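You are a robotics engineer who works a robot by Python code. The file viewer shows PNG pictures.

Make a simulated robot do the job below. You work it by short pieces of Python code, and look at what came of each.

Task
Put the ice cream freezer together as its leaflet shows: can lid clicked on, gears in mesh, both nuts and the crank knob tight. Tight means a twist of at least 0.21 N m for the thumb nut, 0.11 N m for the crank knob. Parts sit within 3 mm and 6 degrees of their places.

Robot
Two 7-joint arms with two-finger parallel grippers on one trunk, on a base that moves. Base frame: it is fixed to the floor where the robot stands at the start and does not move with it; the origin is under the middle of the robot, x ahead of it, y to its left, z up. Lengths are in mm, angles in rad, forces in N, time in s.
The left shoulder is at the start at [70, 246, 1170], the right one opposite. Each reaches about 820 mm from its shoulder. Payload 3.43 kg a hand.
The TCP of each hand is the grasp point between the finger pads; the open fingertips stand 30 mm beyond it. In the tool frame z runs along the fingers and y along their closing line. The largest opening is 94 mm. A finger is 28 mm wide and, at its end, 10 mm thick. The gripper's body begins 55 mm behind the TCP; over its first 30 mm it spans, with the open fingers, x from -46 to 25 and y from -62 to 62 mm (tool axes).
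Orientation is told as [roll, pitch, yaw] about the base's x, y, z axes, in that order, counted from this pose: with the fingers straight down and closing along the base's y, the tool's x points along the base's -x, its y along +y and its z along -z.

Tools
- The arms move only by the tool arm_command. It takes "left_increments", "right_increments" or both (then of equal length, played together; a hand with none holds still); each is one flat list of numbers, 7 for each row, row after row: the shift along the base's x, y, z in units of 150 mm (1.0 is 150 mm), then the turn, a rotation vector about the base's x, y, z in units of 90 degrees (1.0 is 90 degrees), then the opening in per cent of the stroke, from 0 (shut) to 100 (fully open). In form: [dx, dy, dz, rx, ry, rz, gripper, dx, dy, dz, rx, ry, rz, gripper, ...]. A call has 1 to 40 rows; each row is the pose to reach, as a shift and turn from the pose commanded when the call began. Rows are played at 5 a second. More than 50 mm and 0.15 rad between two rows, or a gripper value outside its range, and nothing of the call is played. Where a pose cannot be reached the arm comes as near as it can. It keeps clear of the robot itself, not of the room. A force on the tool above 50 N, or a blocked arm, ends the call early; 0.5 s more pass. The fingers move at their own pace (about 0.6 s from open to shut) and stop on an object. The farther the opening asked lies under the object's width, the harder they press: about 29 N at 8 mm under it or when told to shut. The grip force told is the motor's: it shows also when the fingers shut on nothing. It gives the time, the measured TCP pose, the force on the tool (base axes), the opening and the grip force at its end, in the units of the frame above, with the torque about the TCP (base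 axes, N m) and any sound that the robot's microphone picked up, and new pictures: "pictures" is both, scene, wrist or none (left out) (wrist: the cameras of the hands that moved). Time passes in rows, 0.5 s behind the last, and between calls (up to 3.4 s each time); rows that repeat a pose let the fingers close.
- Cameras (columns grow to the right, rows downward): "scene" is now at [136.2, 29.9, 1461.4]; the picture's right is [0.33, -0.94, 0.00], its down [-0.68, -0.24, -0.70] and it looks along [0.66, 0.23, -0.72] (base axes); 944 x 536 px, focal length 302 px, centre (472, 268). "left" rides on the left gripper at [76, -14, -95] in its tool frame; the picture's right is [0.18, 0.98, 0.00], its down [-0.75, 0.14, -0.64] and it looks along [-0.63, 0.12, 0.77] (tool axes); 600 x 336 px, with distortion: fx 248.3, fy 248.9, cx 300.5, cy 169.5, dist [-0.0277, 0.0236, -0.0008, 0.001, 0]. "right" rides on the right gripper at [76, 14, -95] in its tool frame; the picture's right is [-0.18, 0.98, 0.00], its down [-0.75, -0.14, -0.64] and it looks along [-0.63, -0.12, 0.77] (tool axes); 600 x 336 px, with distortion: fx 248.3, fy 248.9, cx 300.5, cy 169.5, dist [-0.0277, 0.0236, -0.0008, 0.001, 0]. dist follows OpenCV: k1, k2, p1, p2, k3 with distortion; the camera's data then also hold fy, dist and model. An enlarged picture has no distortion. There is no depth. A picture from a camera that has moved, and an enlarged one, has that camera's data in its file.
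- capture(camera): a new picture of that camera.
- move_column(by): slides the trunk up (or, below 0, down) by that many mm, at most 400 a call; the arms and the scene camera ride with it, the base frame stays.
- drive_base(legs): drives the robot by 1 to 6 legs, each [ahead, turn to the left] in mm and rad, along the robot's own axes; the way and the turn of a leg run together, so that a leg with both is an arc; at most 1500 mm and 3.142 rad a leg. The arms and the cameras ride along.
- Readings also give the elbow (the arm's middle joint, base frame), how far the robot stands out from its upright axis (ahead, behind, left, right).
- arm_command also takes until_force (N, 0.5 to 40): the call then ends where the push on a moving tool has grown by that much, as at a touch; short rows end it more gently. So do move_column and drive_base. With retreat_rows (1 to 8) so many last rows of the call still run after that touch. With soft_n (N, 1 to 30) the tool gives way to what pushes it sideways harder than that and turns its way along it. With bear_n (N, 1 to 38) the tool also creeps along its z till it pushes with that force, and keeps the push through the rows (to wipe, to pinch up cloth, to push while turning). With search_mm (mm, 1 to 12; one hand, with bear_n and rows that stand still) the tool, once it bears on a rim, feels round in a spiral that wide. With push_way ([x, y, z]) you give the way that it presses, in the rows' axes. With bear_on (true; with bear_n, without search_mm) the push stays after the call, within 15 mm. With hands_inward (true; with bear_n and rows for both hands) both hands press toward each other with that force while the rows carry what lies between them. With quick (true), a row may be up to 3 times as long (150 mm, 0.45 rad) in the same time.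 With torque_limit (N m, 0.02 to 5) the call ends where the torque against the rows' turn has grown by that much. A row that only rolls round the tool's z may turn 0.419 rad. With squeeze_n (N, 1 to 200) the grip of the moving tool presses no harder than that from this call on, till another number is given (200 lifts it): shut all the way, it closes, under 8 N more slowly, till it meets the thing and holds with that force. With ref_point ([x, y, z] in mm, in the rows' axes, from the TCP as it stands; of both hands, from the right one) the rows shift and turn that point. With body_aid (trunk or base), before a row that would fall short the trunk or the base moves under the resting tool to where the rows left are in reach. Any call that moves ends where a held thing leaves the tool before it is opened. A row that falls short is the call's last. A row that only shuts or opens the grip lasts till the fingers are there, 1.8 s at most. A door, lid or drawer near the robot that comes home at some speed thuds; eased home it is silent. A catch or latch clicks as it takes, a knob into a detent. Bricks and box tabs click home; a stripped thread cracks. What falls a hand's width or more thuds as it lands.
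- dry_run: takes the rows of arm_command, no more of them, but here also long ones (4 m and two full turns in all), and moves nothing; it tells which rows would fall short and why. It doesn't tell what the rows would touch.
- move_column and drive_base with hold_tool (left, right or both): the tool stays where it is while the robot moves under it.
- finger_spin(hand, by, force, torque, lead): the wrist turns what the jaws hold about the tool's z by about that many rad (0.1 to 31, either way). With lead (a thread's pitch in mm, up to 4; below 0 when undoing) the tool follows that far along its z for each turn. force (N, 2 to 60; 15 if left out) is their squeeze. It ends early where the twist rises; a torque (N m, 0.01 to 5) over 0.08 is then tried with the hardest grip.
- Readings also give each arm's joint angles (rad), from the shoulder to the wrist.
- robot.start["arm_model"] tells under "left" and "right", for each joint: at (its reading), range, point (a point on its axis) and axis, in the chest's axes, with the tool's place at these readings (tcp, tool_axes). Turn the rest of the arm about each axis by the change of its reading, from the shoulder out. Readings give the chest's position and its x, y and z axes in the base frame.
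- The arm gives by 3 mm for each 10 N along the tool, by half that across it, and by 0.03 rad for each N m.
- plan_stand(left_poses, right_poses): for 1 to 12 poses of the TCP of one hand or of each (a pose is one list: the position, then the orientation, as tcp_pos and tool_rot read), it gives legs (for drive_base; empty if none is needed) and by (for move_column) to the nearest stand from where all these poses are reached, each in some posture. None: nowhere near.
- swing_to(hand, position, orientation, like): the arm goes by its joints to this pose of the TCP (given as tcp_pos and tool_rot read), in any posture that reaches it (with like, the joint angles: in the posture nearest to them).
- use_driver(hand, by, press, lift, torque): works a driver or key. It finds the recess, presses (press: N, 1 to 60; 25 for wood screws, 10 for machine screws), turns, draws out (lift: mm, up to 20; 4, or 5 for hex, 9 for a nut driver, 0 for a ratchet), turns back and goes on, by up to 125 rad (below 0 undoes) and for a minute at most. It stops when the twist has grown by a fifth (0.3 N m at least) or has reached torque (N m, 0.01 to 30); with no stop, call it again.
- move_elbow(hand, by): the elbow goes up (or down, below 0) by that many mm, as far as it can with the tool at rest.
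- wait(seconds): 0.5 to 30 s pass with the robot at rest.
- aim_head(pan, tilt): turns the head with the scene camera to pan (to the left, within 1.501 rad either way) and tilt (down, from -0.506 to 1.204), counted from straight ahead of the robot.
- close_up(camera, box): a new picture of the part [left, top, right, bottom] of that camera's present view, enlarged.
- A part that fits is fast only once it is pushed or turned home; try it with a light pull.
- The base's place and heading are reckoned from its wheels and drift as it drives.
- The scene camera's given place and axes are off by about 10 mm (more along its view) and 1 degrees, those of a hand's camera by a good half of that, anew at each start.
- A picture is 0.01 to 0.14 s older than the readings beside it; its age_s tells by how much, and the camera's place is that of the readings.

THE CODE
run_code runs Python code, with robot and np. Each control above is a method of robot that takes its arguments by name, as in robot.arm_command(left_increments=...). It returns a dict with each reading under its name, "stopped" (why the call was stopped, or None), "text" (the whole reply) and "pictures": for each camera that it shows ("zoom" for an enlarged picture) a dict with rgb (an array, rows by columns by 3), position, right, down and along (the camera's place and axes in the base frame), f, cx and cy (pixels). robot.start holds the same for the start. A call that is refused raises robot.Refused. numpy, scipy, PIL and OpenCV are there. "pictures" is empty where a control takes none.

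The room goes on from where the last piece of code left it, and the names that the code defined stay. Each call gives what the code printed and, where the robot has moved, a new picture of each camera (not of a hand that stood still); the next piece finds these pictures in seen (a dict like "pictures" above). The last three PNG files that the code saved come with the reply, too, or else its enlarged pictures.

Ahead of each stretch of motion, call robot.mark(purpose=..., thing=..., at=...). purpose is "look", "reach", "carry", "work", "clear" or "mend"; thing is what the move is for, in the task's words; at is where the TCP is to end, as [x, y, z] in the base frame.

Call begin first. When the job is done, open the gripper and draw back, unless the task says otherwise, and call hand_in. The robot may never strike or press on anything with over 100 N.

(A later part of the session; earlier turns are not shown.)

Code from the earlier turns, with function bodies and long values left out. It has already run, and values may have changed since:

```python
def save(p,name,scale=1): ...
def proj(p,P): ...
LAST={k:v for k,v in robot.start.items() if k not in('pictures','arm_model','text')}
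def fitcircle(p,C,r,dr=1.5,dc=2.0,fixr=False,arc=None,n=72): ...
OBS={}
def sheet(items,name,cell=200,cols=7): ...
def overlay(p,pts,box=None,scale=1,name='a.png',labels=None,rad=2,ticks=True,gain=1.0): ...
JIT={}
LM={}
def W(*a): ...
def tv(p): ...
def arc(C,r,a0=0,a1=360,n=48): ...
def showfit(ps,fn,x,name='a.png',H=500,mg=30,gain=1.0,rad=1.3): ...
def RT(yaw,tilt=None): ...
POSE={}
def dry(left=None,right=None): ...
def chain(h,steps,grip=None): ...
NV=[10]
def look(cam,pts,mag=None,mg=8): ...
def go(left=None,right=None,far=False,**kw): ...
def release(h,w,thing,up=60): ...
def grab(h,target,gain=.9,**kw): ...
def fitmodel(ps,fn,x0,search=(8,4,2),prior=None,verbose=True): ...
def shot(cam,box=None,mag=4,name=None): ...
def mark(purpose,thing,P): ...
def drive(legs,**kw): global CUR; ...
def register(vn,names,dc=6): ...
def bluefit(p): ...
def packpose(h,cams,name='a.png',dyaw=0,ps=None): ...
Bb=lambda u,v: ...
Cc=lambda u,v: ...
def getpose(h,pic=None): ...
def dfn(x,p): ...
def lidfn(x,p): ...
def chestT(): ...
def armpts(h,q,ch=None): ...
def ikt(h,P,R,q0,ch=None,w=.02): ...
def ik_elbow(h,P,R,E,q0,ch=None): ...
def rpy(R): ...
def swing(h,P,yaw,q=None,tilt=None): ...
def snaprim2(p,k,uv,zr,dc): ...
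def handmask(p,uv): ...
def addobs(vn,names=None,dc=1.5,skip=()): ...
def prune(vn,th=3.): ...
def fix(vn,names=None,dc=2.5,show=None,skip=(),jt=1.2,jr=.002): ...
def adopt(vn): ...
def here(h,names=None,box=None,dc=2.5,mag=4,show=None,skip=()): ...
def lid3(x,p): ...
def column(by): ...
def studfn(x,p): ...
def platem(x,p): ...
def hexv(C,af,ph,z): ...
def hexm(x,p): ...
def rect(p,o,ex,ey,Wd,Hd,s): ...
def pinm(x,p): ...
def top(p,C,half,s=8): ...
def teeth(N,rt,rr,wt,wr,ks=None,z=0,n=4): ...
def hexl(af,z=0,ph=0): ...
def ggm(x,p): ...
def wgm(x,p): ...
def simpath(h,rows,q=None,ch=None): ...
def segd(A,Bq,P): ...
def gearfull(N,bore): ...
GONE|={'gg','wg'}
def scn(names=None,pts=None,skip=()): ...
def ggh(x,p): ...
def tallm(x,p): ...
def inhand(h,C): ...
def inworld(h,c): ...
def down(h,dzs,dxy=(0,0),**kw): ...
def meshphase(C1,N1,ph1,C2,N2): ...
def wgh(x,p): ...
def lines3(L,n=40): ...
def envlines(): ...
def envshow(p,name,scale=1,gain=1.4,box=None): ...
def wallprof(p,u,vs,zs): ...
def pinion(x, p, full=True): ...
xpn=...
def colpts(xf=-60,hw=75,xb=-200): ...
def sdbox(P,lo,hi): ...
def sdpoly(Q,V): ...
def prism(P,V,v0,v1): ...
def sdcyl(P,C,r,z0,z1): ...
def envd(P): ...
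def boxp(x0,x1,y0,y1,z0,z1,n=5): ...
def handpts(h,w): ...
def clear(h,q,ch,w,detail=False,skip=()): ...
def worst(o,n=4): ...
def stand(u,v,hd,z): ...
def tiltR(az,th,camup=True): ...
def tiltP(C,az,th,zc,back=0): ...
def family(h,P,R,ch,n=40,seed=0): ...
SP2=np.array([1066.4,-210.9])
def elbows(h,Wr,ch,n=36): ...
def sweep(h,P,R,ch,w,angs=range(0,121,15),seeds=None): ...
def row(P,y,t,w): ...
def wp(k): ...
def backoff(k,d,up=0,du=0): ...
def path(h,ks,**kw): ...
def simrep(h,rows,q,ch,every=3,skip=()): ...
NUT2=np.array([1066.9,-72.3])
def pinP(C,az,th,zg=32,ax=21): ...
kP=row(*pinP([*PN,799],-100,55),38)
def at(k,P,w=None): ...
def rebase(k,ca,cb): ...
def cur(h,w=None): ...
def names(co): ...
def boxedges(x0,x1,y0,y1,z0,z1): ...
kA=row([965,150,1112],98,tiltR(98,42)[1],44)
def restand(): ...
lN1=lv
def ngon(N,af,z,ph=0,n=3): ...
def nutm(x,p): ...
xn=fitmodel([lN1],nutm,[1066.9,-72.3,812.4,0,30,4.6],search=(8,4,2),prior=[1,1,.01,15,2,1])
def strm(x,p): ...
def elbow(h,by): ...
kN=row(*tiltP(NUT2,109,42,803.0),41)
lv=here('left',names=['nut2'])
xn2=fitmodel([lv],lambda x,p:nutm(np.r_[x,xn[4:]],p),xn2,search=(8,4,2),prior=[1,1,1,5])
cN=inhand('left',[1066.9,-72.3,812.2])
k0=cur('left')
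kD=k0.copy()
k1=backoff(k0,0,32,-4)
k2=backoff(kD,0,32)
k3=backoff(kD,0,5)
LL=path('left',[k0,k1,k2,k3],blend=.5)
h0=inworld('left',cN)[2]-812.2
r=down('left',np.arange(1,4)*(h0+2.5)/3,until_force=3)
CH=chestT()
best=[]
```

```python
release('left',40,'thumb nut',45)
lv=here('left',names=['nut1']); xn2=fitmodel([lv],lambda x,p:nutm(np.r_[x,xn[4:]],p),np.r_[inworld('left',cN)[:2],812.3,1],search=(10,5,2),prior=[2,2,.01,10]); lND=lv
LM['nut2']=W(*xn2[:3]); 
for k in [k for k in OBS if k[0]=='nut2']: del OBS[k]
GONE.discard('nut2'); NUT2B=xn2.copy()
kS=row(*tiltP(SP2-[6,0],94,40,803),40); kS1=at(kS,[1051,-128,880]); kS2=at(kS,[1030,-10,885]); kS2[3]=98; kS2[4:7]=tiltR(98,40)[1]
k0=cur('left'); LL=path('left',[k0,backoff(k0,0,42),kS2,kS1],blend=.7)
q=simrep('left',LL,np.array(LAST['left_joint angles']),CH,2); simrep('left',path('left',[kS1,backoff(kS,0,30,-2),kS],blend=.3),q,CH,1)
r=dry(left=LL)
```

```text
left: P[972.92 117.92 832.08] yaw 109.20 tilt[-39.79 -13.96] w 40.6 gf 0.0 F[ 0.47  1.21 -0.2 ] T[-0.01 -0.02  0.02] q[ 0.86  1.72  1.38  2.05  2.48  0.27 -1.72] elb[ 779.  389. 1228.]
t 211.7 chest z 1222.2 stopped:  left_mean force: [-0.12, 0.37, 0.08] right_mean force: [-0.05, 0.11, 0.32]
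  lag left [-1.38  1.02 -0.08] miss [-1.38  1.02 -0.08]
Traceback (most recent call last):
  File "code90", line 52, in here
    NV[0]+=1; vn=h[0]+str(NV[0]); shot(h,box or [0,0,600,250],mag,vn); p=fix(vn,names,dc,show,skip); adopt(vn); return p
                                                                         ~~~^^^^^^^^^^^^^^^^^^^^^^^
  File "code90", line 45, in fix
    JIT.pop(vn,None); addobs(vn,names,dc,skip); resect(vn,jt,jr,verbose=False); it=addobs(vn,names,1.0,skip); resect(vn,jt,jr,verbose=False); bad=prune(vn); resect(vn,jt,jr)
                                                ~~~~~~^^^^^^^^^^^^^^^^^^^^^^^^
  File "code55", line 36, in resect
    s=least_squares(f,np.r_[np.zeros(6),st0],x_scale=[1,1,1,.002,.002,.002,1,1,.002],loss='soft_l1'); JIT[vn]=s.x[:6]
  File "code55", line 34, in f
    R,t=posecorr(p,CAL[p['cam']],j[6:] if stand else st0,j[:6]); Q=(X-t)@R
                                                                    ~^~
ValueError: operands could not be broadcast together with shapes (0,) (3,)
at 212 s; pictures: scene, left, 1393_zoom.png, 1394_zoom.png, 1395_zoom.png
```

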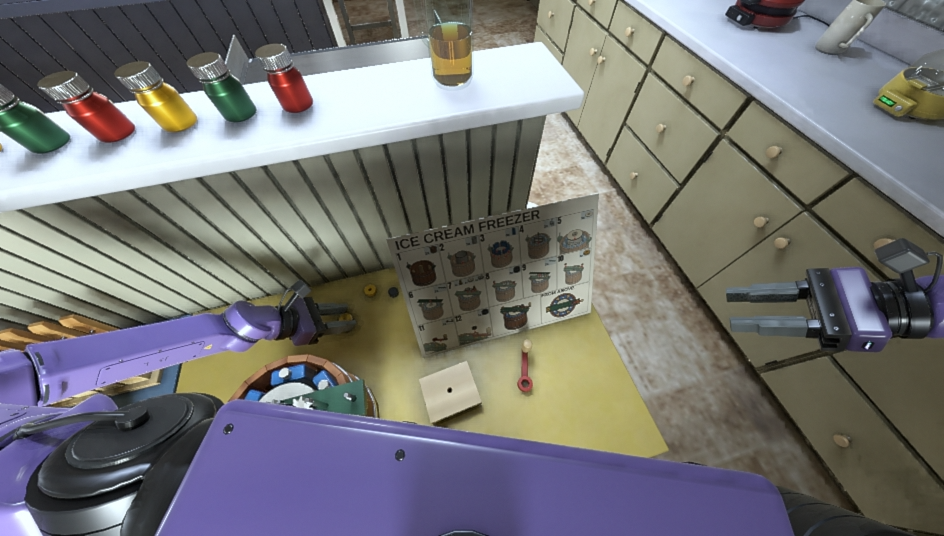

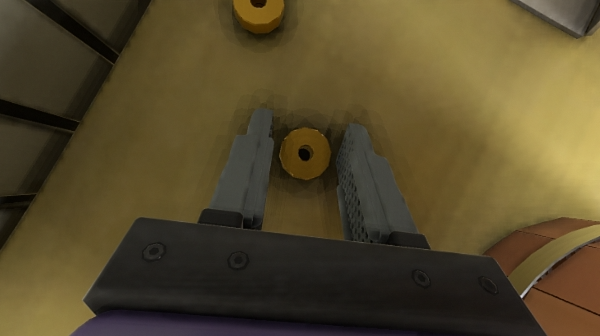

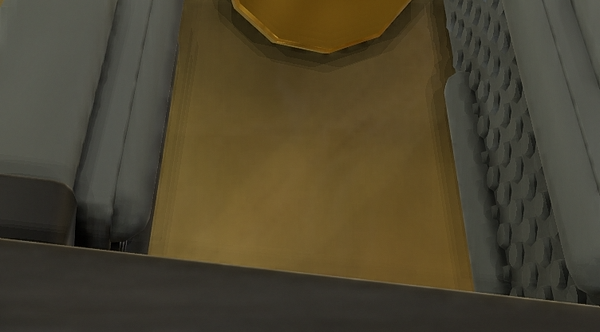

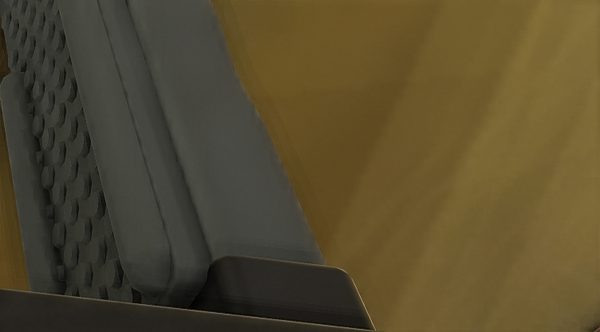

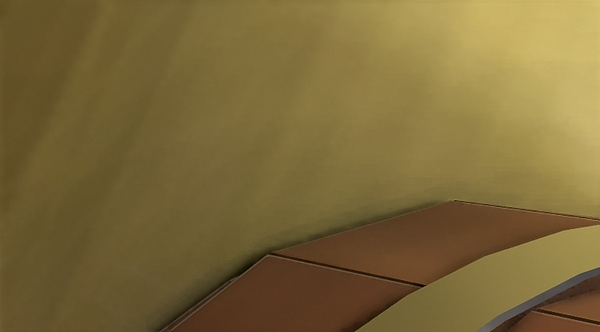

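```python
lv=tv('l%d'%NV[0]); xn2=fitmodel([lv],lambda x,p:nutm(np.r_[x,xn[4:]],p),np.r_[inworld('left',cN)[:2]+[1,-1],812.3,1],search=(10,5,2),prior=[2,2,.01,10]); lND=lv
NUT2B=xn2.copy()
kS=row(*tiltP(SP2-[6,0],94,40,803),40); kS1=at(kS,[1051,-128,880]); kS2=at(kS,[1030,-10,885]); kS2[3]=98; kS2[4:7]=tiltR(98,40)[1]
k0=cur('left'); LL=path('left',[k0,backoff(k0,0,42),kS2,kS1],blend=.7)
q=simrep('left',LL,np.array(LAST['left_joint angles']),CH,2); simrep('left',path('left',[kS1,backoff(kS,0,30,-2),kS],blend=.3),q,CH,1)
r=dry(left=LL); showfit([lv],nutm,np.r_[xn2,xn[4:]],'a.png',300,gain=1.4)
```

```text
[976.84 106.57 812.3    0.67] med res 0.26 n 46
0 [973. 118. 846. 109.] elb [ 766.  393. 1236.] q [ 0.82  1.75  1.44  2.09  2.41  0.28 -1.64] err 0 [(('wrist', 'tub'), 46.4), (('fore', 'tub'), 46.6), (('body', 'tub'), 47.0)]
2 [994.  70. 878. 105.] elb [ 785.  387. 1229.] q [ 0.73  1.69  1.69  2.13  1.9   0.39 -1.13] err 0 [(('fore', 'tub'), 69.2), (('wrist', 'tub'), 69.3), (('body', 'tub'), 71.2)]
4 [1027.   -5.  884.   99.] elb [ 833.  359. 1181.] q [ 0.84  1.43  1.75  2.02  1.57  0.61 -0.89] err 0 [(('body', 'wall'), 40.3), (('fing', 'wall'), 46.2), (('cam', 'wall'), 46.4)]
6 [1043.  -86.  882.   95.] elb [ 878.  311. 1143.] q [ 0.93  1.17  1.74  1.9   1.37  0.71 -0.74] err 0 [(('body', 'wall'), 22.5), (('tips', 'strutL'), 26.7), (('cam', 'wall'), 29.8)]
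8 [1051. -128.  880.   94.] elb [ 899.  280. 1128.] q [ 0.96  1.03  1.73  1.81  1.32  0.75 -0.7 ] err 0 [(('fing', 'strutL'), 13.7), (('body', 'wall'), 14.7), (('tips', 'strutL'), 15.2)]
0 [1052. -139.  878.   94.] elb [ 903.  271. 1123.] q [ 0.97  1.    1.73  1.79  1.29  0.75 -0.68] err 0 [(('fing', 'strutL'), 11.2), (('body', 'wall'), 13.7), (('tips', 'strutL'), 17.1)]
1 [1054. -162.  873.   94.] elb [ 912.  252. 1116.] q [ 0.98  0.92  1.72  1.74  1.26  0.76 -0.64] err 0 [(('body', 'wall'), 11.9), (('fing', 'strutL'), 16.4), (('body', 'strutL'), 17.4)]
2 [1057. -194.  865.   94.] elb [ 921.  224. 1106.] q [ 0.99  0.81  1.71  1.65  1.22  0.76 -0.61] err 0 [(('body', 'wall'), 9.1), (('fore', 'board'), 9.9), (('body', 'strutL'), 11.0)]
3 [1059. -202.  845.   94.] elb [ 921.  212. 1096.] q [ 0.97  0.76  1.7   1.58  1.23  0.73 -0.63] err 0 [(('body', 'wall'), 7.3), (('body', 'strutL'), 9.4), (('wrist', 'wall'), 13.4)]
4 [1060. -202.  834.   94.] elb [ 920.  208. 1091.] q [ 0.95  0.75  1.7   1.55  1.24  0.71 -0.65] err 0 [(('body', 'wall'), 6.5), (('body', 'strutL'), 7.0), (('wrist', 'wall'), 12.6)]
{'left': 9} every row is in reach
at 212 s; pictures: scene, a.png
```

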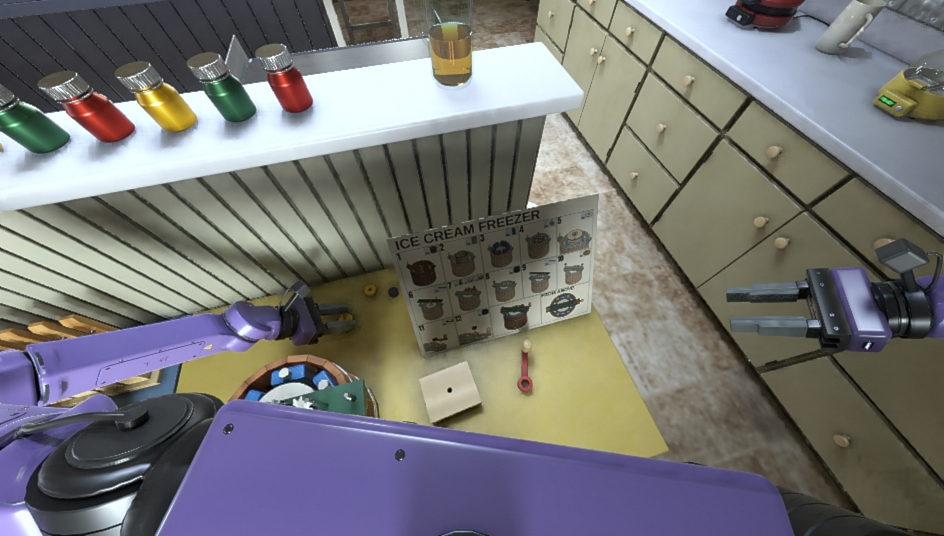

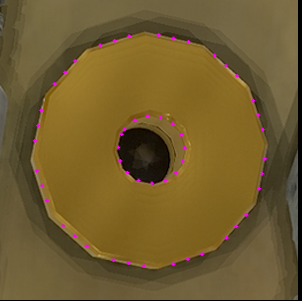

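```python
mark('reach','spacer behind the leaflet',kS[:3])
r=go(left=LL,far=True)
lv=here('left',names=['sp2'],dc=4,show='c.png'); lS1=lv
xs2=fitmodel([lv],lambda x,p:[arc([x[0],x[1],812.4],x[2],0,350,24),arc([x[0],x[1],812.4],x[3],0,350,24)],[*SP2,4.75,10.5],search=(6,3,2),prior=[2,2,1,2])
E=np.vstack([lines3([((1019.4,-138.4,805),(1019.4-.29*190,-138.4,995)),((1113,0,799),(1114.6,-300,799))]),arc([*SP2,812.4],10.5)[0]])
overlay(lv,proj(lv,E),None,.7,'a.png',gain=1.4,rad=1.3)
print(worst(clear('left',np.array(LAST['left_joint angles']),chestT(),40)))
```

```text
left: P[1048.89 -128.91  879.04] yaw 93.96 tilt[-40.12  -2.73] w 40.6 gf 0.1 F[ 0.25  0.65 -0.6 ] T[ 0.    0.01 -0.01] q[ 0.88  1.03  1.83  1.82  1.27  0.79 -0.72] elb[ 899.  279. 1117.]
t 213.9 chest z 1222.4 stopped: 
  lag left [-2.11 -0.91 -0.96] miss [-2.11 -0.91 -0.96]
l154 shift [ 0.23  1.96 -0.57] rot deg [ 0.04  0.   -0.  ] stand [-2.72 -0.35] 0.4 med 0.15 []
  used ['sp2'] dropped []
left true TCP [1049.61 -127.64  878.76] yaw 93.93 [-40.1   -2.71]
[1066.38 -210.93    4.58   10.87] med res 0.13 n 45
[(('fing', 'strutL'), 12.1), (('tips', 'strutL'), 13.3), (('body', 'wall'), 16.4), (('wrist', 'wall'), 22.4)]
at 214 s; pictures: scene, left, c.png, a.png
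```

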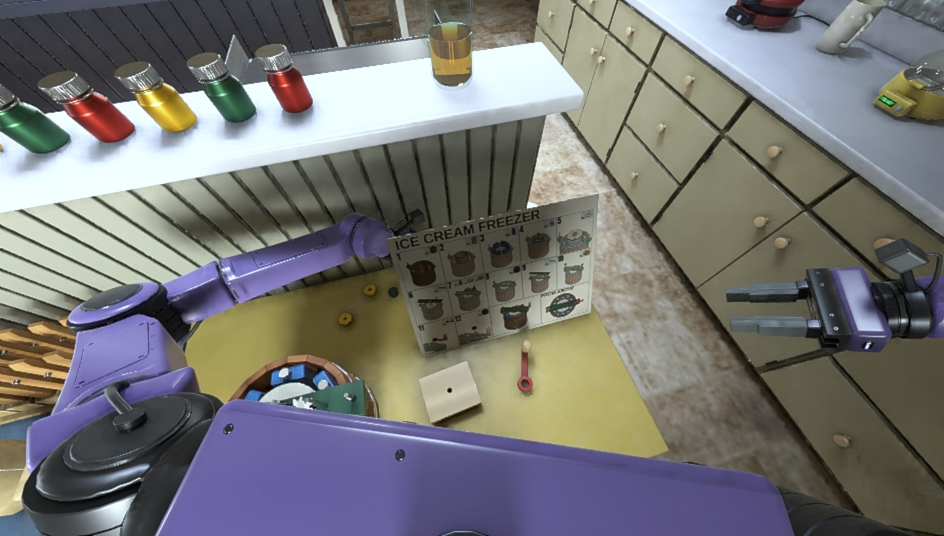

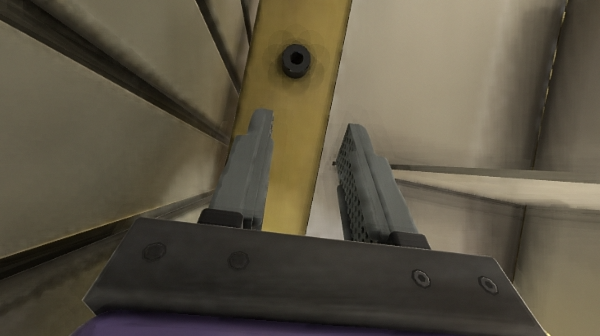

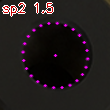

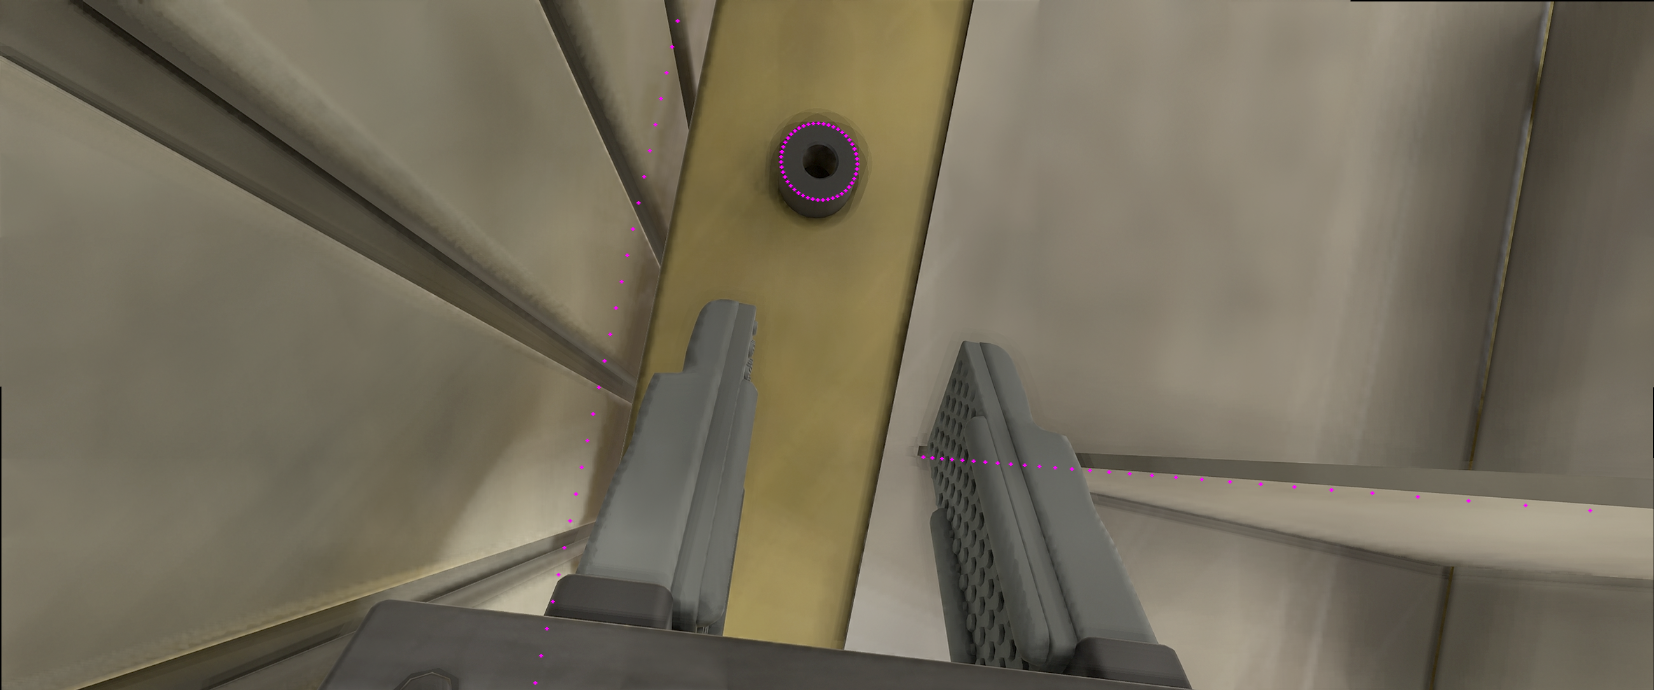

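```python
k0=cur('left'); kS3=backoff(kS,6,12,0)
LL=path('left',[k0,backoff(kS,18,18,-1),kS3],speed=22,blend=.5); simrep('left',LL,np.array(LAST['left_joint angles']),chestT(),2)
r=go(left=LL,until_force=4)
lv=here('left',names=['sp2'],dc=4); lS2=lv; print('target',kS[:3]); print(worst(clear('left',np.array(LAST['left_joint angles']),chestT(),40)))
overlay(lv,proj(lv,E),[600,100,1800,980],.8,'a.png',gain=1.4,rad=1.3)
```

```text
0 [1050. -134.  877.   94.] elb [ 896.  276. 1114.] q [ 0.88  1.01  1.83  1.8   1.26  0.79 -0.71] err 0 [(('fing', 'strutL'), 10.7), (('tips', 'strutL'), 14.2), (('body', 'wall'), 15.2)]
2 [1055. -167.  871.   94.] elb [ 907.  249. 1103.] q [ 0.91  0.9   1.81  1.72  1.21  0.8  -0.66] err 0 [(('body', 'wall'), 11.2), (('body', 'strutL'), 16.1), (('wrist', 'wall'), 17.2)]
4 [1059. -195.  856.   94.] elb [ 915.  221. 1091.] q [ 0.91  0.79  1.79  1.63  1.18  0.8  -0.65] err 0 [(('body', 'wall'), 7.3), (('body', 'strutL'), 10.5), (('fore', 'board'), 13.1)]
5 [1060. -198.  850.   94.] elb [ 915.  217. 1087.] q [ 0.91  0.77  1.79  1.6   1.18  0.79 -0.65] err 0 [(('body', 'wall'), 6.7), (('body', 'strutL'), 10.3), (('wrist', 'wall'), 12.8)]
left: P[1060.46 -197.22  850.46] yaw 93.99 tilt[-39.67  -2.88] w 40.6 gf 0.0 F[ 0.45  0.04 -0.5 ] T[-0.02  0.02  0.  ] q[ 0.91  0.77  1.8   1.61  1.17  0.8  -0.65] elb[ 919.  216. 1087.]
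t 217.6 chest z 1221.6 stopped: 
  lag left [-1.16  0.02 -0.85] miss [0.96 0.93 0.11]
l155 shift [-1.    1.44 -0.06] rot deg [ 0.03  0.02 -0.  ] stand [-2.72 -0.35] 0.4 med 0.14 []
  used ['sp2'] dropped []
left true TCP [1059.72 -197.75  850.71] yaw 93.96 [-39.62  -2.85]
target [1059.78 -201.99  833.75]
[(('body', 'wall'), 7.2), (('body', 'strutL'), 10.5), (('fore', 'board'), 12.6), (('wrist', 'wall'), 13.3)]
at 218 s; pictures: scene, left, a.png
```

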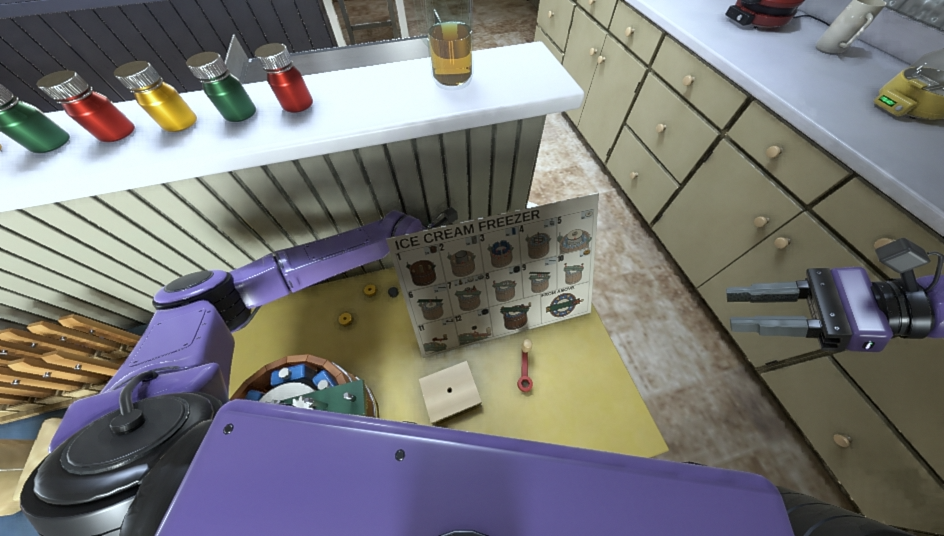

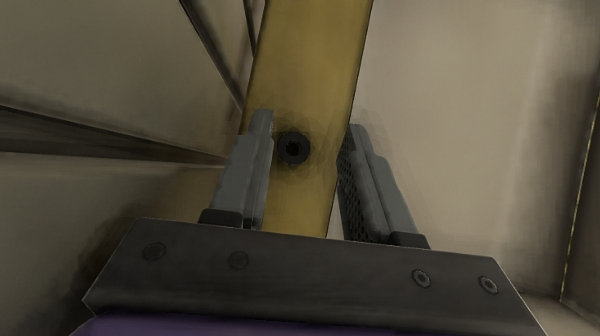

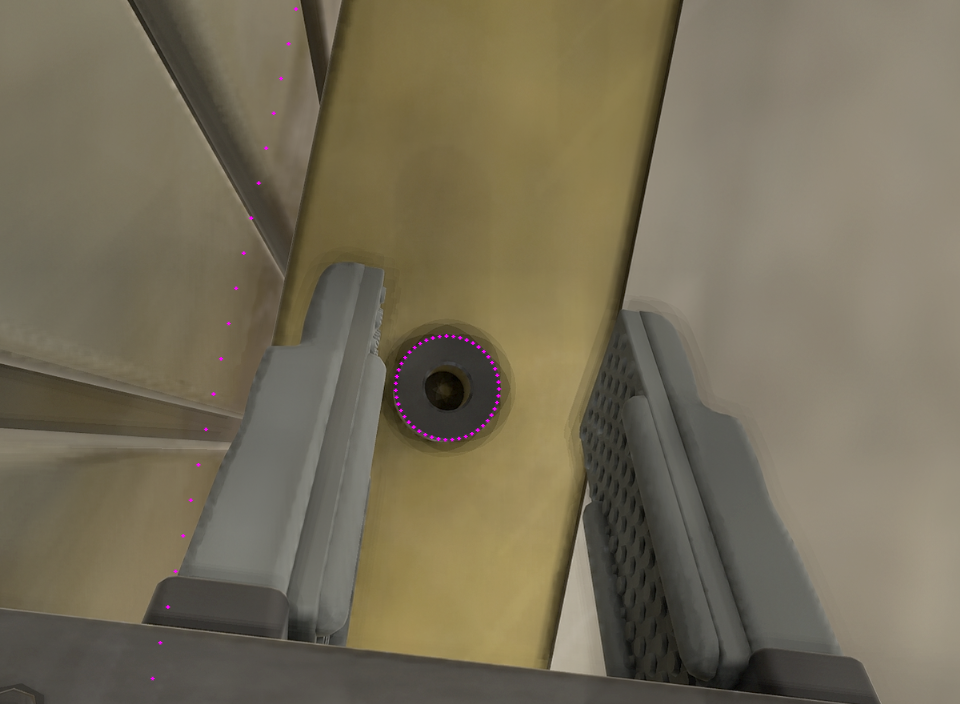

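```python
k0=cur('left'); kk=kS.copy(); kk[0]+=.3; kk[2]-=.5
r=go(left=path('left',[k0,kk],n=3,ease=False),until_force=4)
lv=here('left',names=['sp2'],dc=4); print(POSE['left'][0]-kS[:3])
if not r['stopped']:
    r=go(left=chain('left',[([0,0,0],1,0,30),([0,0,0],1,0,22),([0,0,0],1,0,0)]))
    lv=look('left',[[1040,-240,812],[1090,-180,812],[1040,-180,812],[1090,-240,812]],mag=6); save(lv,'a.png')
```

```text
left: P[1060.08 -202.44  834.34] yaw 93.99 tilt[-40.18  -2.71] w 40.6 gf 0.1 F[-0.5   0.09 -0.1 ] T[-0.01 -0.02 -0.02] q[ 0.89  0.74  1.79  1.56  1.19  0.76 -0.68] elb[ 918.  204. 1079.]
t 218.8 chest z 1221.6 stopped: 
  lag left [-1.15 -0.43  0.24] miss [ 0.01 -0.45  1.09]
l156 shift [-0.9   1.85 -0.06] rot deg [ 0.03  0.01 -0.  ] stand [-2.72 -0.35] 0.4 med 0.14 []
  used ['sp2'] dropped []
left true TCP [1060.28 -201.97  834.59] yaw 93.97 [-40.15  -2.69]
[0.51 0.02 0.84]
left: P[1059.74 -200.75  833.56] yaw 93.95 tilt[-40.2   -2.69] w 21.0 gf 28.9 F[-0.24  0.2  -0.4 ] T[-0.02 -0.02 -0.02] q[ 0.88  0.74  1.79  1.56  1.19  0.76 -0.68] elb[ 917.  207. 1078.]
t 220.2 chest z 1221.6 stopped:  left_mean force: [-0.06, -0.03, -0.06] right_mean force: [-0.06, -0.07, -0.06]
  lag left [-1.7   0.79 -0.79] miss [-0.55  1.22 -1.03]
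at 220 s; pictures: scene, left, a.png
```

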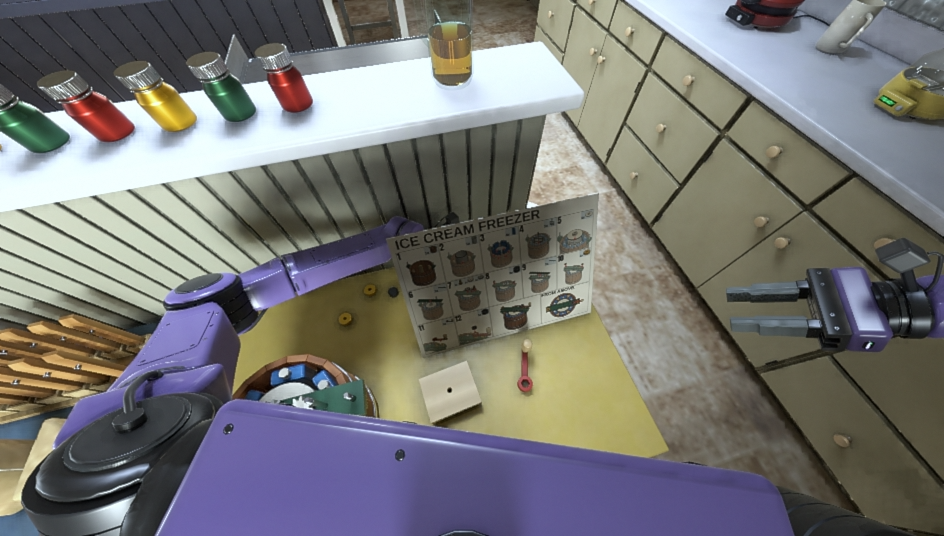

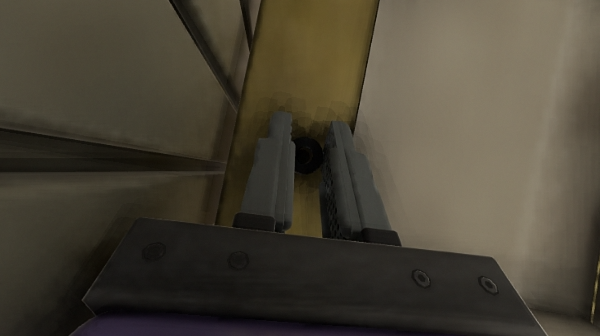

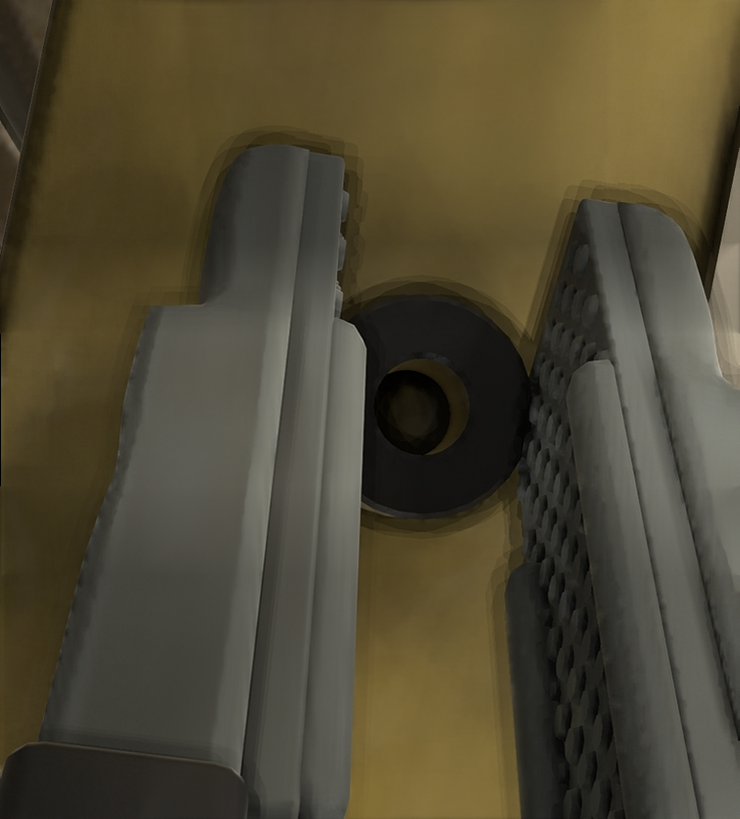

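```python
GONE.add('sp2'); JIT[lv_name:='l%d'%NV[0]]=JIT['l156']; lv=tv(lv_name)
P,R=POSE['left']
def spm(x,p):
    e=p['position']; return [arc([x[0],x[1],x[2]],4.7,0,350,24),arc([x[0],x[1],x[2]],10.8,60,300,24)]
xsp=fitmodel([lv],spm,[1060.4,-210.5,812.4],search=(10,5,2),prior=[2,2,.01]); cS=inhand('left',xsp); aS=R.T@[0,0,1.]; print(cS,aS)
showfit([lv],spm,xsp,'a.png',300,gain=1.6)
k0=cur('left',0); k1=backoff(k0,18,18,-1); k2=at(k0,[1051,-130,882])
mark('carry','spacer',kA[:3])
r=go(left=path('left',[k0,k1,k2],speed=22,blend=.5),until_force=5)
if not r['stopped']:
    k0=cur('left',0); kA=row([960,150,1115],98,tiltR(98,40)[1],0)
    LL=path('left',[k0,at(k0,[1028,0,905]),at(kA,[980,100,1010]),kA],blend=1); simrep('left',LL,np.array(LAST['left_joint angles']),chestT(),2); r=dry(left=LL); assert 'every row' in r['text']
    r=go(left=LL,far=True)
```

```text
[1060.41 -210.13  812.4 ] med res 0.30 n 35
[-6.51 -0.06 22.22] [ 0.65  0.   -0.76]
left: P[1051.   -130.89  881.69] yaw 93.89 tilt[-40.31  -2.69] w 21.0 gf 29.3 F[ 0.22  0.02 -0.1 ] T[-0.01  0.    0.01] q[ 0.87  1.02  1.84  1.81  1.26  0.8  -0.72] elb[ 897.  278. 1116.]
t 224.4 chest z 1223.4 stopped: 
  lag left [-1.7  -0.09 -1.1 ] miss [ 0.   -0.89 -0.31]
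0 [1049. -117.  884.   94.] elb [ 888.  290. 1122.] q [ 0.86  1.07  1.85  1.84  1.3   0.79 -0.75] err 0 [(('body', 'wall'), 16.9), (('wrist', 'wall'), 22.7), (('cam', 'wall'), 24.7)]
2 [1037.  -52.  896.   94.] elb [ 856.  336. 1155.] q [ 0.8   1.29  1.88  1.96  1.47  0.75 -0.9 ] err 0 [(('body', 'wall'), 27.9), (('wrist', 'wall'), 33.8), (('cam', 'wall'), 35.7)]
4 [1019.   19.  925.   95.] elb [ 811.  374. 1209.] q [ 0.77  1.57  1.89  2.09  1.73  0.72 -1.11] err 0 [(('body', 'wall'), 46.0), (('wrist', 'wall'), 53.3), (('cam', 'wall'), 53.5)]
6 [994.  71. 980.  97.] elb [ 751.  394. 1266.] q [ 0.85  1.86  1.87  2.24  1.94  0.77 -1.27] err 0 [(('wrist', 'counter'), 50.4), (('fore', 'counter'), 53.4), (('cam', 'counter'), 62.7)]
8 [ 974.  115. 1042.   98.] elb [ 684.  396. 1302.] q [ 0.97  2.11  1.89  2.32  2.09  0.96 -1.44] err 0 [(('cam', 'counter'), 38.3), (('wrist', 'counter'), 44.4), (('fore', 'counter'), 47.4)]
10 [ 962.  144. 1103.   98.] elb [ 641.  390. 1315.] q [ 1.05  2.26  1.98  2.32  2.15  1.19 -1.55] err 0 [(('body', 'counter'), 45.8), (('cam', 'counter'), 48.5), (('wrist', 'counter'), 56.5)]
11 [ 960.  150. 1115.   98.] elb [ 633.  388. 1317.] q [ 1.06  2.29  2.    2.31  2.16  1.24 -1.57] err 0 [(('body', 'counter'), 46.7), (('cam', 'counter'), 52.9), (('wrist', 'counter'), 61.0)]
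{'left': 12} every row is in reach
left: P[ 958.2   151.6  1113.75] yaw 98.16 tilt[-39.42  -5.39] w 21.0 gf 29.3 F[ 0.24 -0.2   0.  ] T[ 0.    0.01 -0.01] q[ 1.03  2.3   2.02  2.31  2.18  1.23 -1.57] elb[ 635.  384. 1321.]
t 227.4 chest z 1222.4 stopped: 
  lag left [-1.8   1.6  -1.25] miss [-1.8   1.6  -1.25]
at 227 s; pictures: scene, left, a.png
```

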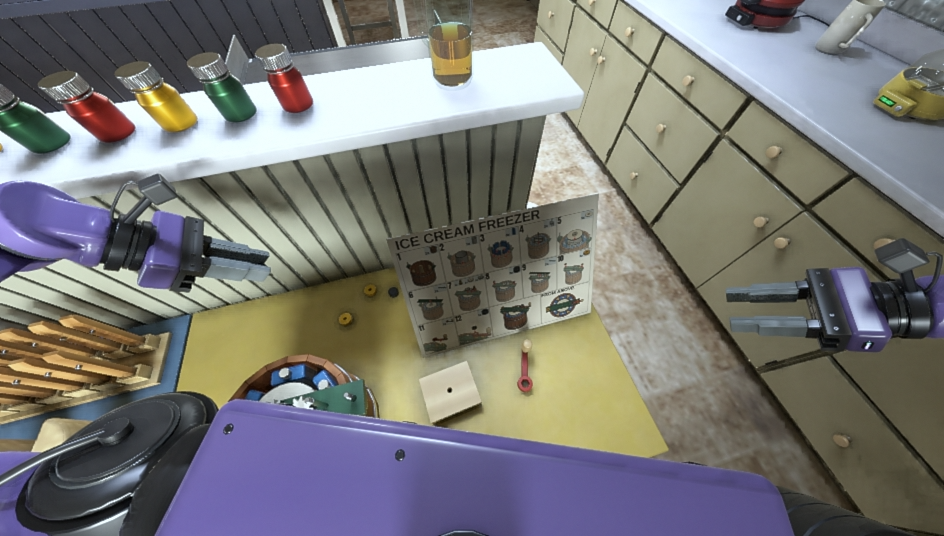

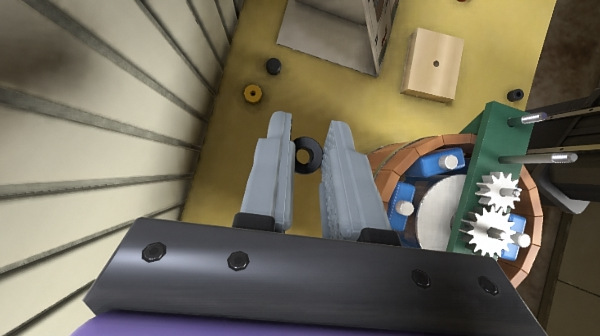

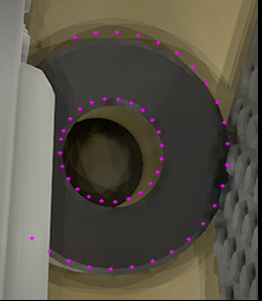

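```python
NV[0]+=1; sn='s%d'%NV[0]; shot('scene',[220,180,620,430],5,sn); sv=fix(sn,names=['nut1','crank','rim3','rim4','rim5','rim6'],jt=.4,jr=.0008); sP2b=sv
xn2=fitmodel([sv,lND],lambda x,p:nutm(np.r_[x,xn[4:]],p),NUT2B,search=(4,3,2),prior=[2,2,.01,10]); NUT2B=xn2
c_,r_,s_=fitcircle(sv,[*xn2[:2],812.3],4.1,dr=.3,dc=2); print(c_,r_,s_)
LM['nut2']=W(*(c_*.6+xn2[:3]*.4))
for k in [k for k in OBS if k[0]=='nut2']: del OBS[k]
GONE.discard('nut2')
def knobm(x,p):
    C=np.array([x[0],x[1],0]); e=p['position'][:2]-C[:2]; ea=np.degrees(np.arctan2(e[1],e[0]))
    return [arc(C+[0,0,x[2]],x[3],0,350,30),arc(C+[0,0,x[4]],x[5],ea+110,ea+250,14)]
xk=fitmodel([lN1,l130,l108],knobm,[1021,-13,818,9.6,815,12.3],search=(8,5,3,2),prior=[3,3,4,2,4,2])
showfit([lN1,l130,l108,r123],knobm,xk,'a.png',350,gain=1.8)
c,C=chestT(); hd=np.degrees(np.arctan2(C[1,0],C[0,0])); P1=stand(c[0],c[1],1,c[2])
mark('reach','pinion',rebase(cur('right'),(c,C),P1)[:3])
r=drive([[0,float(np.radians(1-hd))]])
```

```text
s158 shift [-0.05  0.07 -0.14] rot deg [ 0.01  0.02 -0.  ] stand [-2.72 -0.35] 0.4 med 0.61 []
  used ['nut1', 'crank', 'rim3', 'rim4', 'rim5', 'rim6'] dropped []
[976.85 106.58 812.3    0.55] med res 0.37 n 68
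[977.74 108.7  812.3 ] 4.5582921986437706 2.082578
[1021.6   -13.06  815.25    9.78  811.48   12.92] med res 0.25 n 130
stopped None robot at [518.35 -85.7    0.  ] heading 0.9
left: P[ 827.54  306.39 1114.16] yaw 121.61 tilt[-33.92 -20.65] w 21.0 gf 28.9 F[ 0.08 -0.35 -0.1 ] T[0.03 0.01 0.  ] q[ 1.03  2.3   2.02  2.31  2.18  1.23 -1.57] elb[ 440.  391. 1322.]
right: P[ 870.63 -447.29 1099.9 ] yaw -98.40 tilt[54.34 -7.83] w 38.1 gf 0.0 F[-0.41  0.05 -0.1 ] T[ 0.01  0.01 -0.02] q[ 1.78  2.    1.38  2.08  1.93  1.67 -1.89] elb[ 514. -608. 1201.]
at 229 s; pictures: scene, right, left, a.png
```

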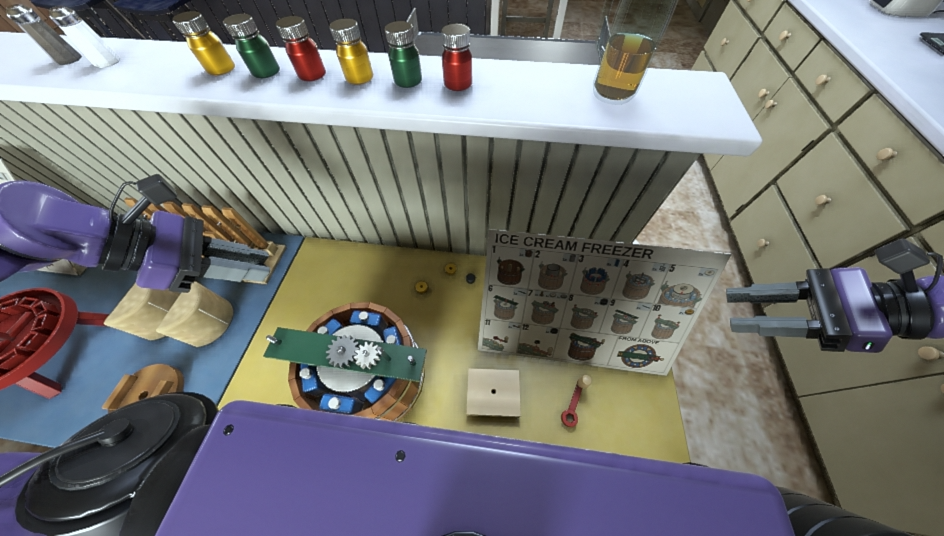

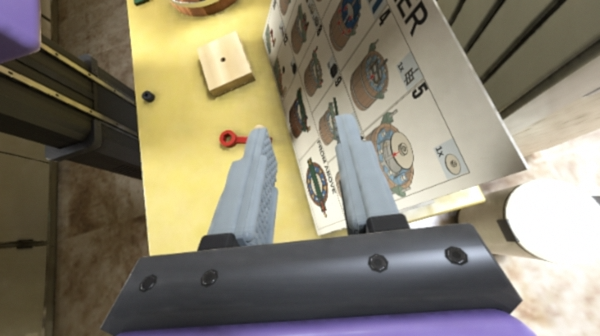

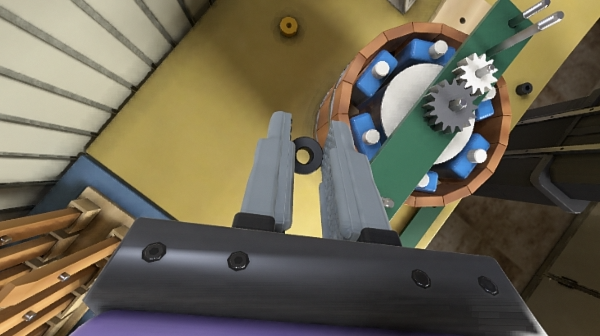

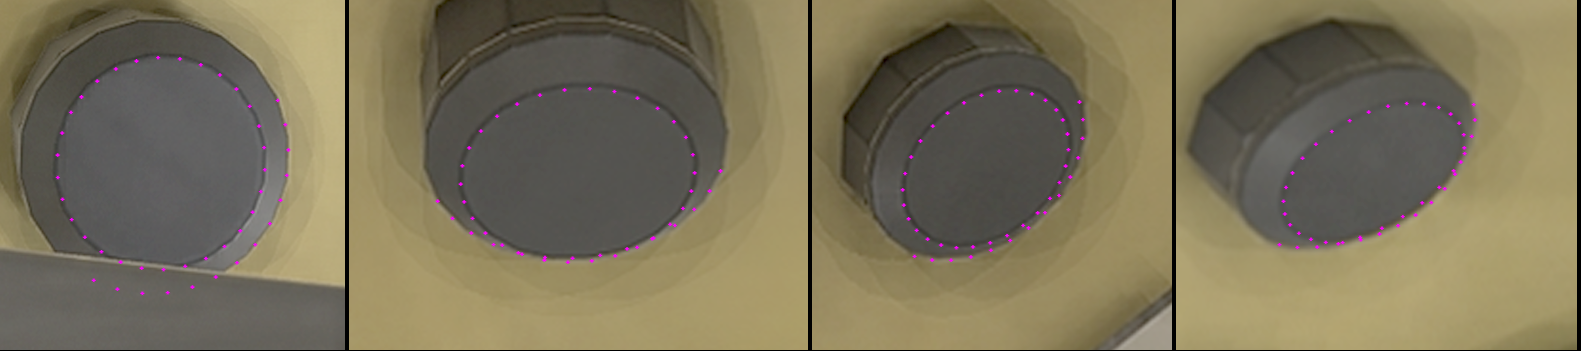

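```python
NV[0]+=1; sn='s%d'%NV[0]; shot('scene',[250,220,740,445],5,sn)
it=register(sn,['nut1','crank','rim2','rim3','rim4','rim5','rim6','rim7','rim11','rim16'],dc=7); sheet(it,'c.png',cell=120,cols=10); sP1=tv(sn); globals()[sn]=sP1
restand(); GONE.add('nut2')
lv=here('left'); rv=here('right',names=['sp1','crank'])
xn2=fitmodel([sP1,sP2b,lv],lambda x,p:nutm(np.r_[x,xn[4:]],p),[977.7,108.5,812.3,.6],search=(4,3,2),prior=[2,2,.01,10]); NUT2B=xn2; LM['nut2']=W(*xn2[:3]); GONE.discard('nut2')
CH=chestT(); k0=cur('right'); kP1=backoff(kP,55,12)
RR=path('right',[k0,at(kP,[925,-530,1075]),at(kP,[1005,-545,1005]),kP1],blend=.8); q=simrep('right',RR,np.array(LAST['right_joint angles']),CH,1); simrep('right',path('right',[kP1,kP]),q,CH,2); r=dry(right=RR)
showfit([sP1,sP2b,lv],nutm,np.r_[xn2,xn[4:]],'a.png',250)
```

```text
s159 shift [ 0.   -0.   -0.06] rot deg [ 0.  0. -0.] stand [-1.31 -0.07] -0.04 med 0.6 []
s159 shift [-0.    0.   -0.06] rot deg [ 0.  0. -0.] stand [-1.31 -0.07] -0.05 med 0.64 []
left: P[ 831.36  302.52 1114.26] yaw 121.16 tilt[-34.08 -20.39] w 21.0 gf 28.9 F[ 0.08 -0.35 -0.1 ] T[0.03 0.01 0.  ] q[ 1.03  2.3   2.02  2.31  2.18  1.23 -1.57] elb[ 440.  391. 1322.]
right: P[ 868.63 -449.6  1100.39] yaw -98.85 tilt[54.28 -8.25] w 38.1 gf 0.0 F[-0.41  0.05 -0.1 ] T[ 0.01  0.01 -0.02] q[ 1.78  2.    1.38  2.08  1.93  1.67 -1.89] elb[ 514. -608. 1201.]
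chest [ 520.51  -85.73 1222.4 ] heading 1.13
l160 shift [-0.03  2.69  0.42] rot deg [ 0.   -0.   -0.08] stand [-1.31 -0.07] -0.05 med 0.42 []
  used ['tpA', 'sp1', 'rim1', 'rim2', 'rim3', 'rim4', 'rim5', 'rim6', 'rim10', 'rim11', 'rim12', 'rim13', 'rim14', 'rim15', 'rim16'] dropped []
left true TCP [ 831.54  304.55 1114.46] yaw 121.09 [-34.12 -20.37]
r161 shift [-0.28 -0.8  -0.29] rot deg [-0.06  0.01  0.02] stand [-1.31 -0.07] -0.05 med 0.19 []
  used ['sp1', 'crank'] dropped []
right true TCP [ 868.42 -450.28 1099.93] yaw -98.83 [54.27 -8.23]
[977.83 108.47 812.3    2.26] med res 0.48 n 155
0 [ 876. -461. 1097.  -99.] elb [ 517. -610. 1199.] q [ 1.77  1.97  1.37  2.02  1.93  1.68 -1.92] err 0 [(('tips', 'board'), 73.7), (('fing', 'board'), 74.9), (('tips', 'strutR'), 97.9)]
1 [ 892. -483. 1090.  -99.] elb [ 532. -614. 1202.] q [ 1.77  1.92  1.36  1.91  1.93  1.71 -1.99] err 0 [(('tips', 'board'), 56.8), (('fing', 'board'), 58.9), (('body', 'board'), 98.5)]
2 [ 914. -514. 1079. -100.] elb [ 557. -619. 1207.] q [ 1.76  1.83  1.33  1.75  1.94  1.74 -2.08] err 0 [(('tips', 'board'), 39.1), (('fing', 'board'), 49.0), (('body', 'board'), 103.9)]
3 [ 942. -533. 1060. -100.] elb [ 589. -621. 1212.] q [ 1.73  1.72  1.28  1.58  1.98  1.73 -2.17] err 0 [(('tips', 'board'), 28.3), (('fing', 'board'), 45.7), (('body', 'board'), 103.5)]
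4 [ 972. -539. 1034. -100.] elb [ 625. -620. 1215.] q [ 1.69  1.59  1.23  1.44  2.06  1.69 -2.24] err 0 [(('tips', 'board'), 26.8), (('fing', 'board'), 44.9), (('body', 'board'), 96.3)]
5 [1000. -540. 1006. -100.] elb [ 662. -614. 1215.] q [ 1.62  1.45  1.2   1.29  2.16  1.65 -2.32] err 0 [(('tips', 'board'), 30.7), (('fing', 'board'), 40.0), (('body', 'board'), 88.9)]
6 [1018. -523.  976. -100.] elb [ 687. -606. 1209.] q [ 1.54  1.36  1.18  1.24  2.25  1.57 -2.34] err 0 [(('fing', 'board'), 40.2), (('tips', 'board'), 46.4), (('body', 'board'), 67.6)]
7 [1032. -500.  947. -100.] elb [ 707. -598. 1201.] q [ 1.47  1.28  1.18  1.21  2.34  1.48 -2.34] err 0 [(('body', 'board'), 49.2), (('fing', 'board'), 53.0), (('cam', 'board'), 55.5)]
8 [1045. -477.  917. -100.] elb [ 728. -587. 1189.] q [ 1.4   1.2   1.19  1.16  2.41  1.4  -2.35] err 0 [(('cam', 'board'), 48.8), (('body', 'board'), 50.5), (('tips', 'strutR'), 51.4)]
9 [1055. -461.  897. -100.] elb [ 743. -578. 1179.] q [ 1.35  1.13  1.2   1.12  2.46  1.36 -2.36] err 0 [(('tips', 'strutR'), 42.1), (('fing', 'strutR'), 48.2), (('tips', 'wall'), 53.4)]
10 [1060. -453.  887. -100.] elb [ 750. -572. 1173.] q [ 1.32  1.09  1.2   1.09  2.48  1.34 -2.37] err 0 [(('tips', 'strutR'), 39.0), (('fing', 'strutR'), 42.8), (('tips', 'wall'), 44.0)]
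0 [1061. -446.  879. -100.] elb [ 753. -569. 1170.] q [ 1.3   1.08  1.2   1.09  2.5   1.32 -2.37] err 0 [(('tips', 'strutR'), 34.5), (('fing', 'strutR'), 36.9), (('tips', 'wall'), 37.2)]
2 [1066. -416.  850. -100.] elb [ 766. -556. 1154.] q [ 1.24  1.    1.22  1.06  2.55  1.24 -2.37] err 0 [(('tips', 'wall'), 15.7), (('fing', 'strutR'), 18.0), (('fing', 'wall'), 21.4)]
3 [1068. -409.  843. -100.] elb [ 770. -552. 1150.] q [ 1.22  0.98  1.22  1.05  2.56  1.22 -2.37] err 0 [(('tips', 'wall'), 14.2), (('fing', 'wall'), 14.7), (('fing', 'strutR'), 14.8)]
{'right': 11} every row is in reach
at 229 s; pictures: scene, c.png, a.png
```

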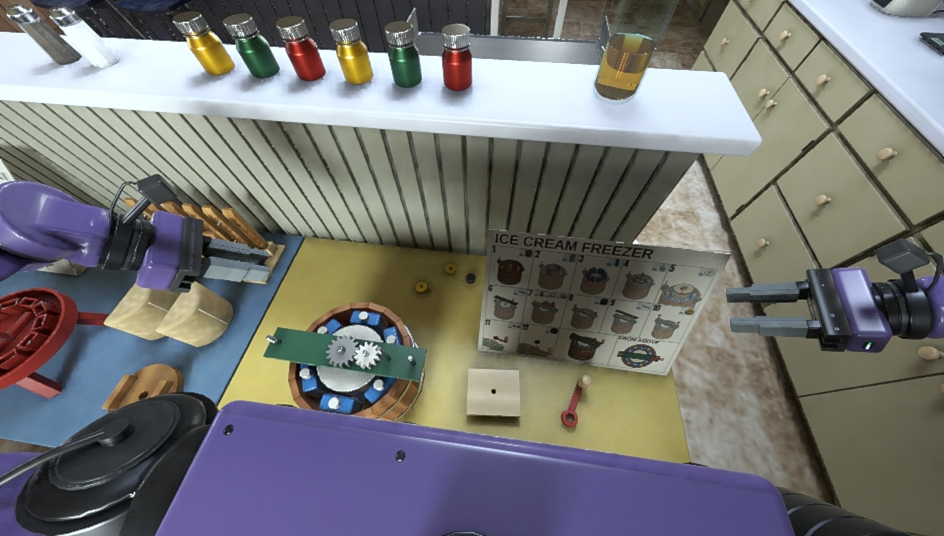

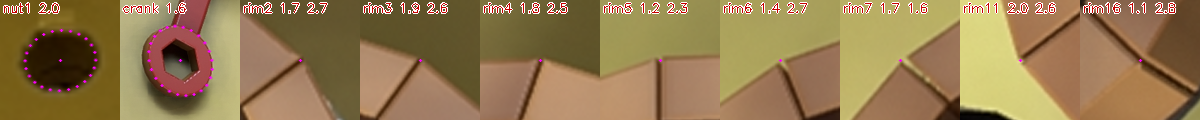

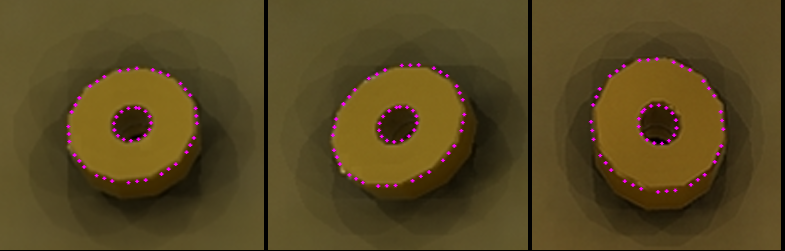

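```python
mark('reach','pinion',kP[:3])
r=go(right=RR,far=True)
NV[0]+=1; vn='r%d'%NV[0]; shot('right',[0,0,600,250],4,vn); rPn=tv(vn)
KC={}; showfit([rPn],pinion,xpn,'b.png',600,mg=60,gain=1.2); envshow(rPn,'a.png',.7,gain=1.1)
print(worst(clear('right',np.array(LAST['right_joint angles']),chestT(),38)))
```

```text
right: P[1058.81 -453.26  885.78] yaw -100.26 tilt[54.28 -9.52] w 38.1 gf 0.0 F[-0.45 -0.04 -1.  ] T[0.01 0.01 0.  ] q[ 1.38  1.09  1.1   1.09  2.54  1.34 -2.4 ] elb[ 755. -569. 1178.]
t 232.1 chest z 1222.4 stopped: 
  lag right [-0.88 -0.15 -0.81] miss [-0.88 -0.15 -0.81]
[(('tips', 'strutR'), 38.3), (('fing', 'strutR'), 42.7), (('tips', 'wall'), 45.7), (('fing', 'wall'), 59.3)]
at 232 s; pictures: scene, right, b.png, a.png
```

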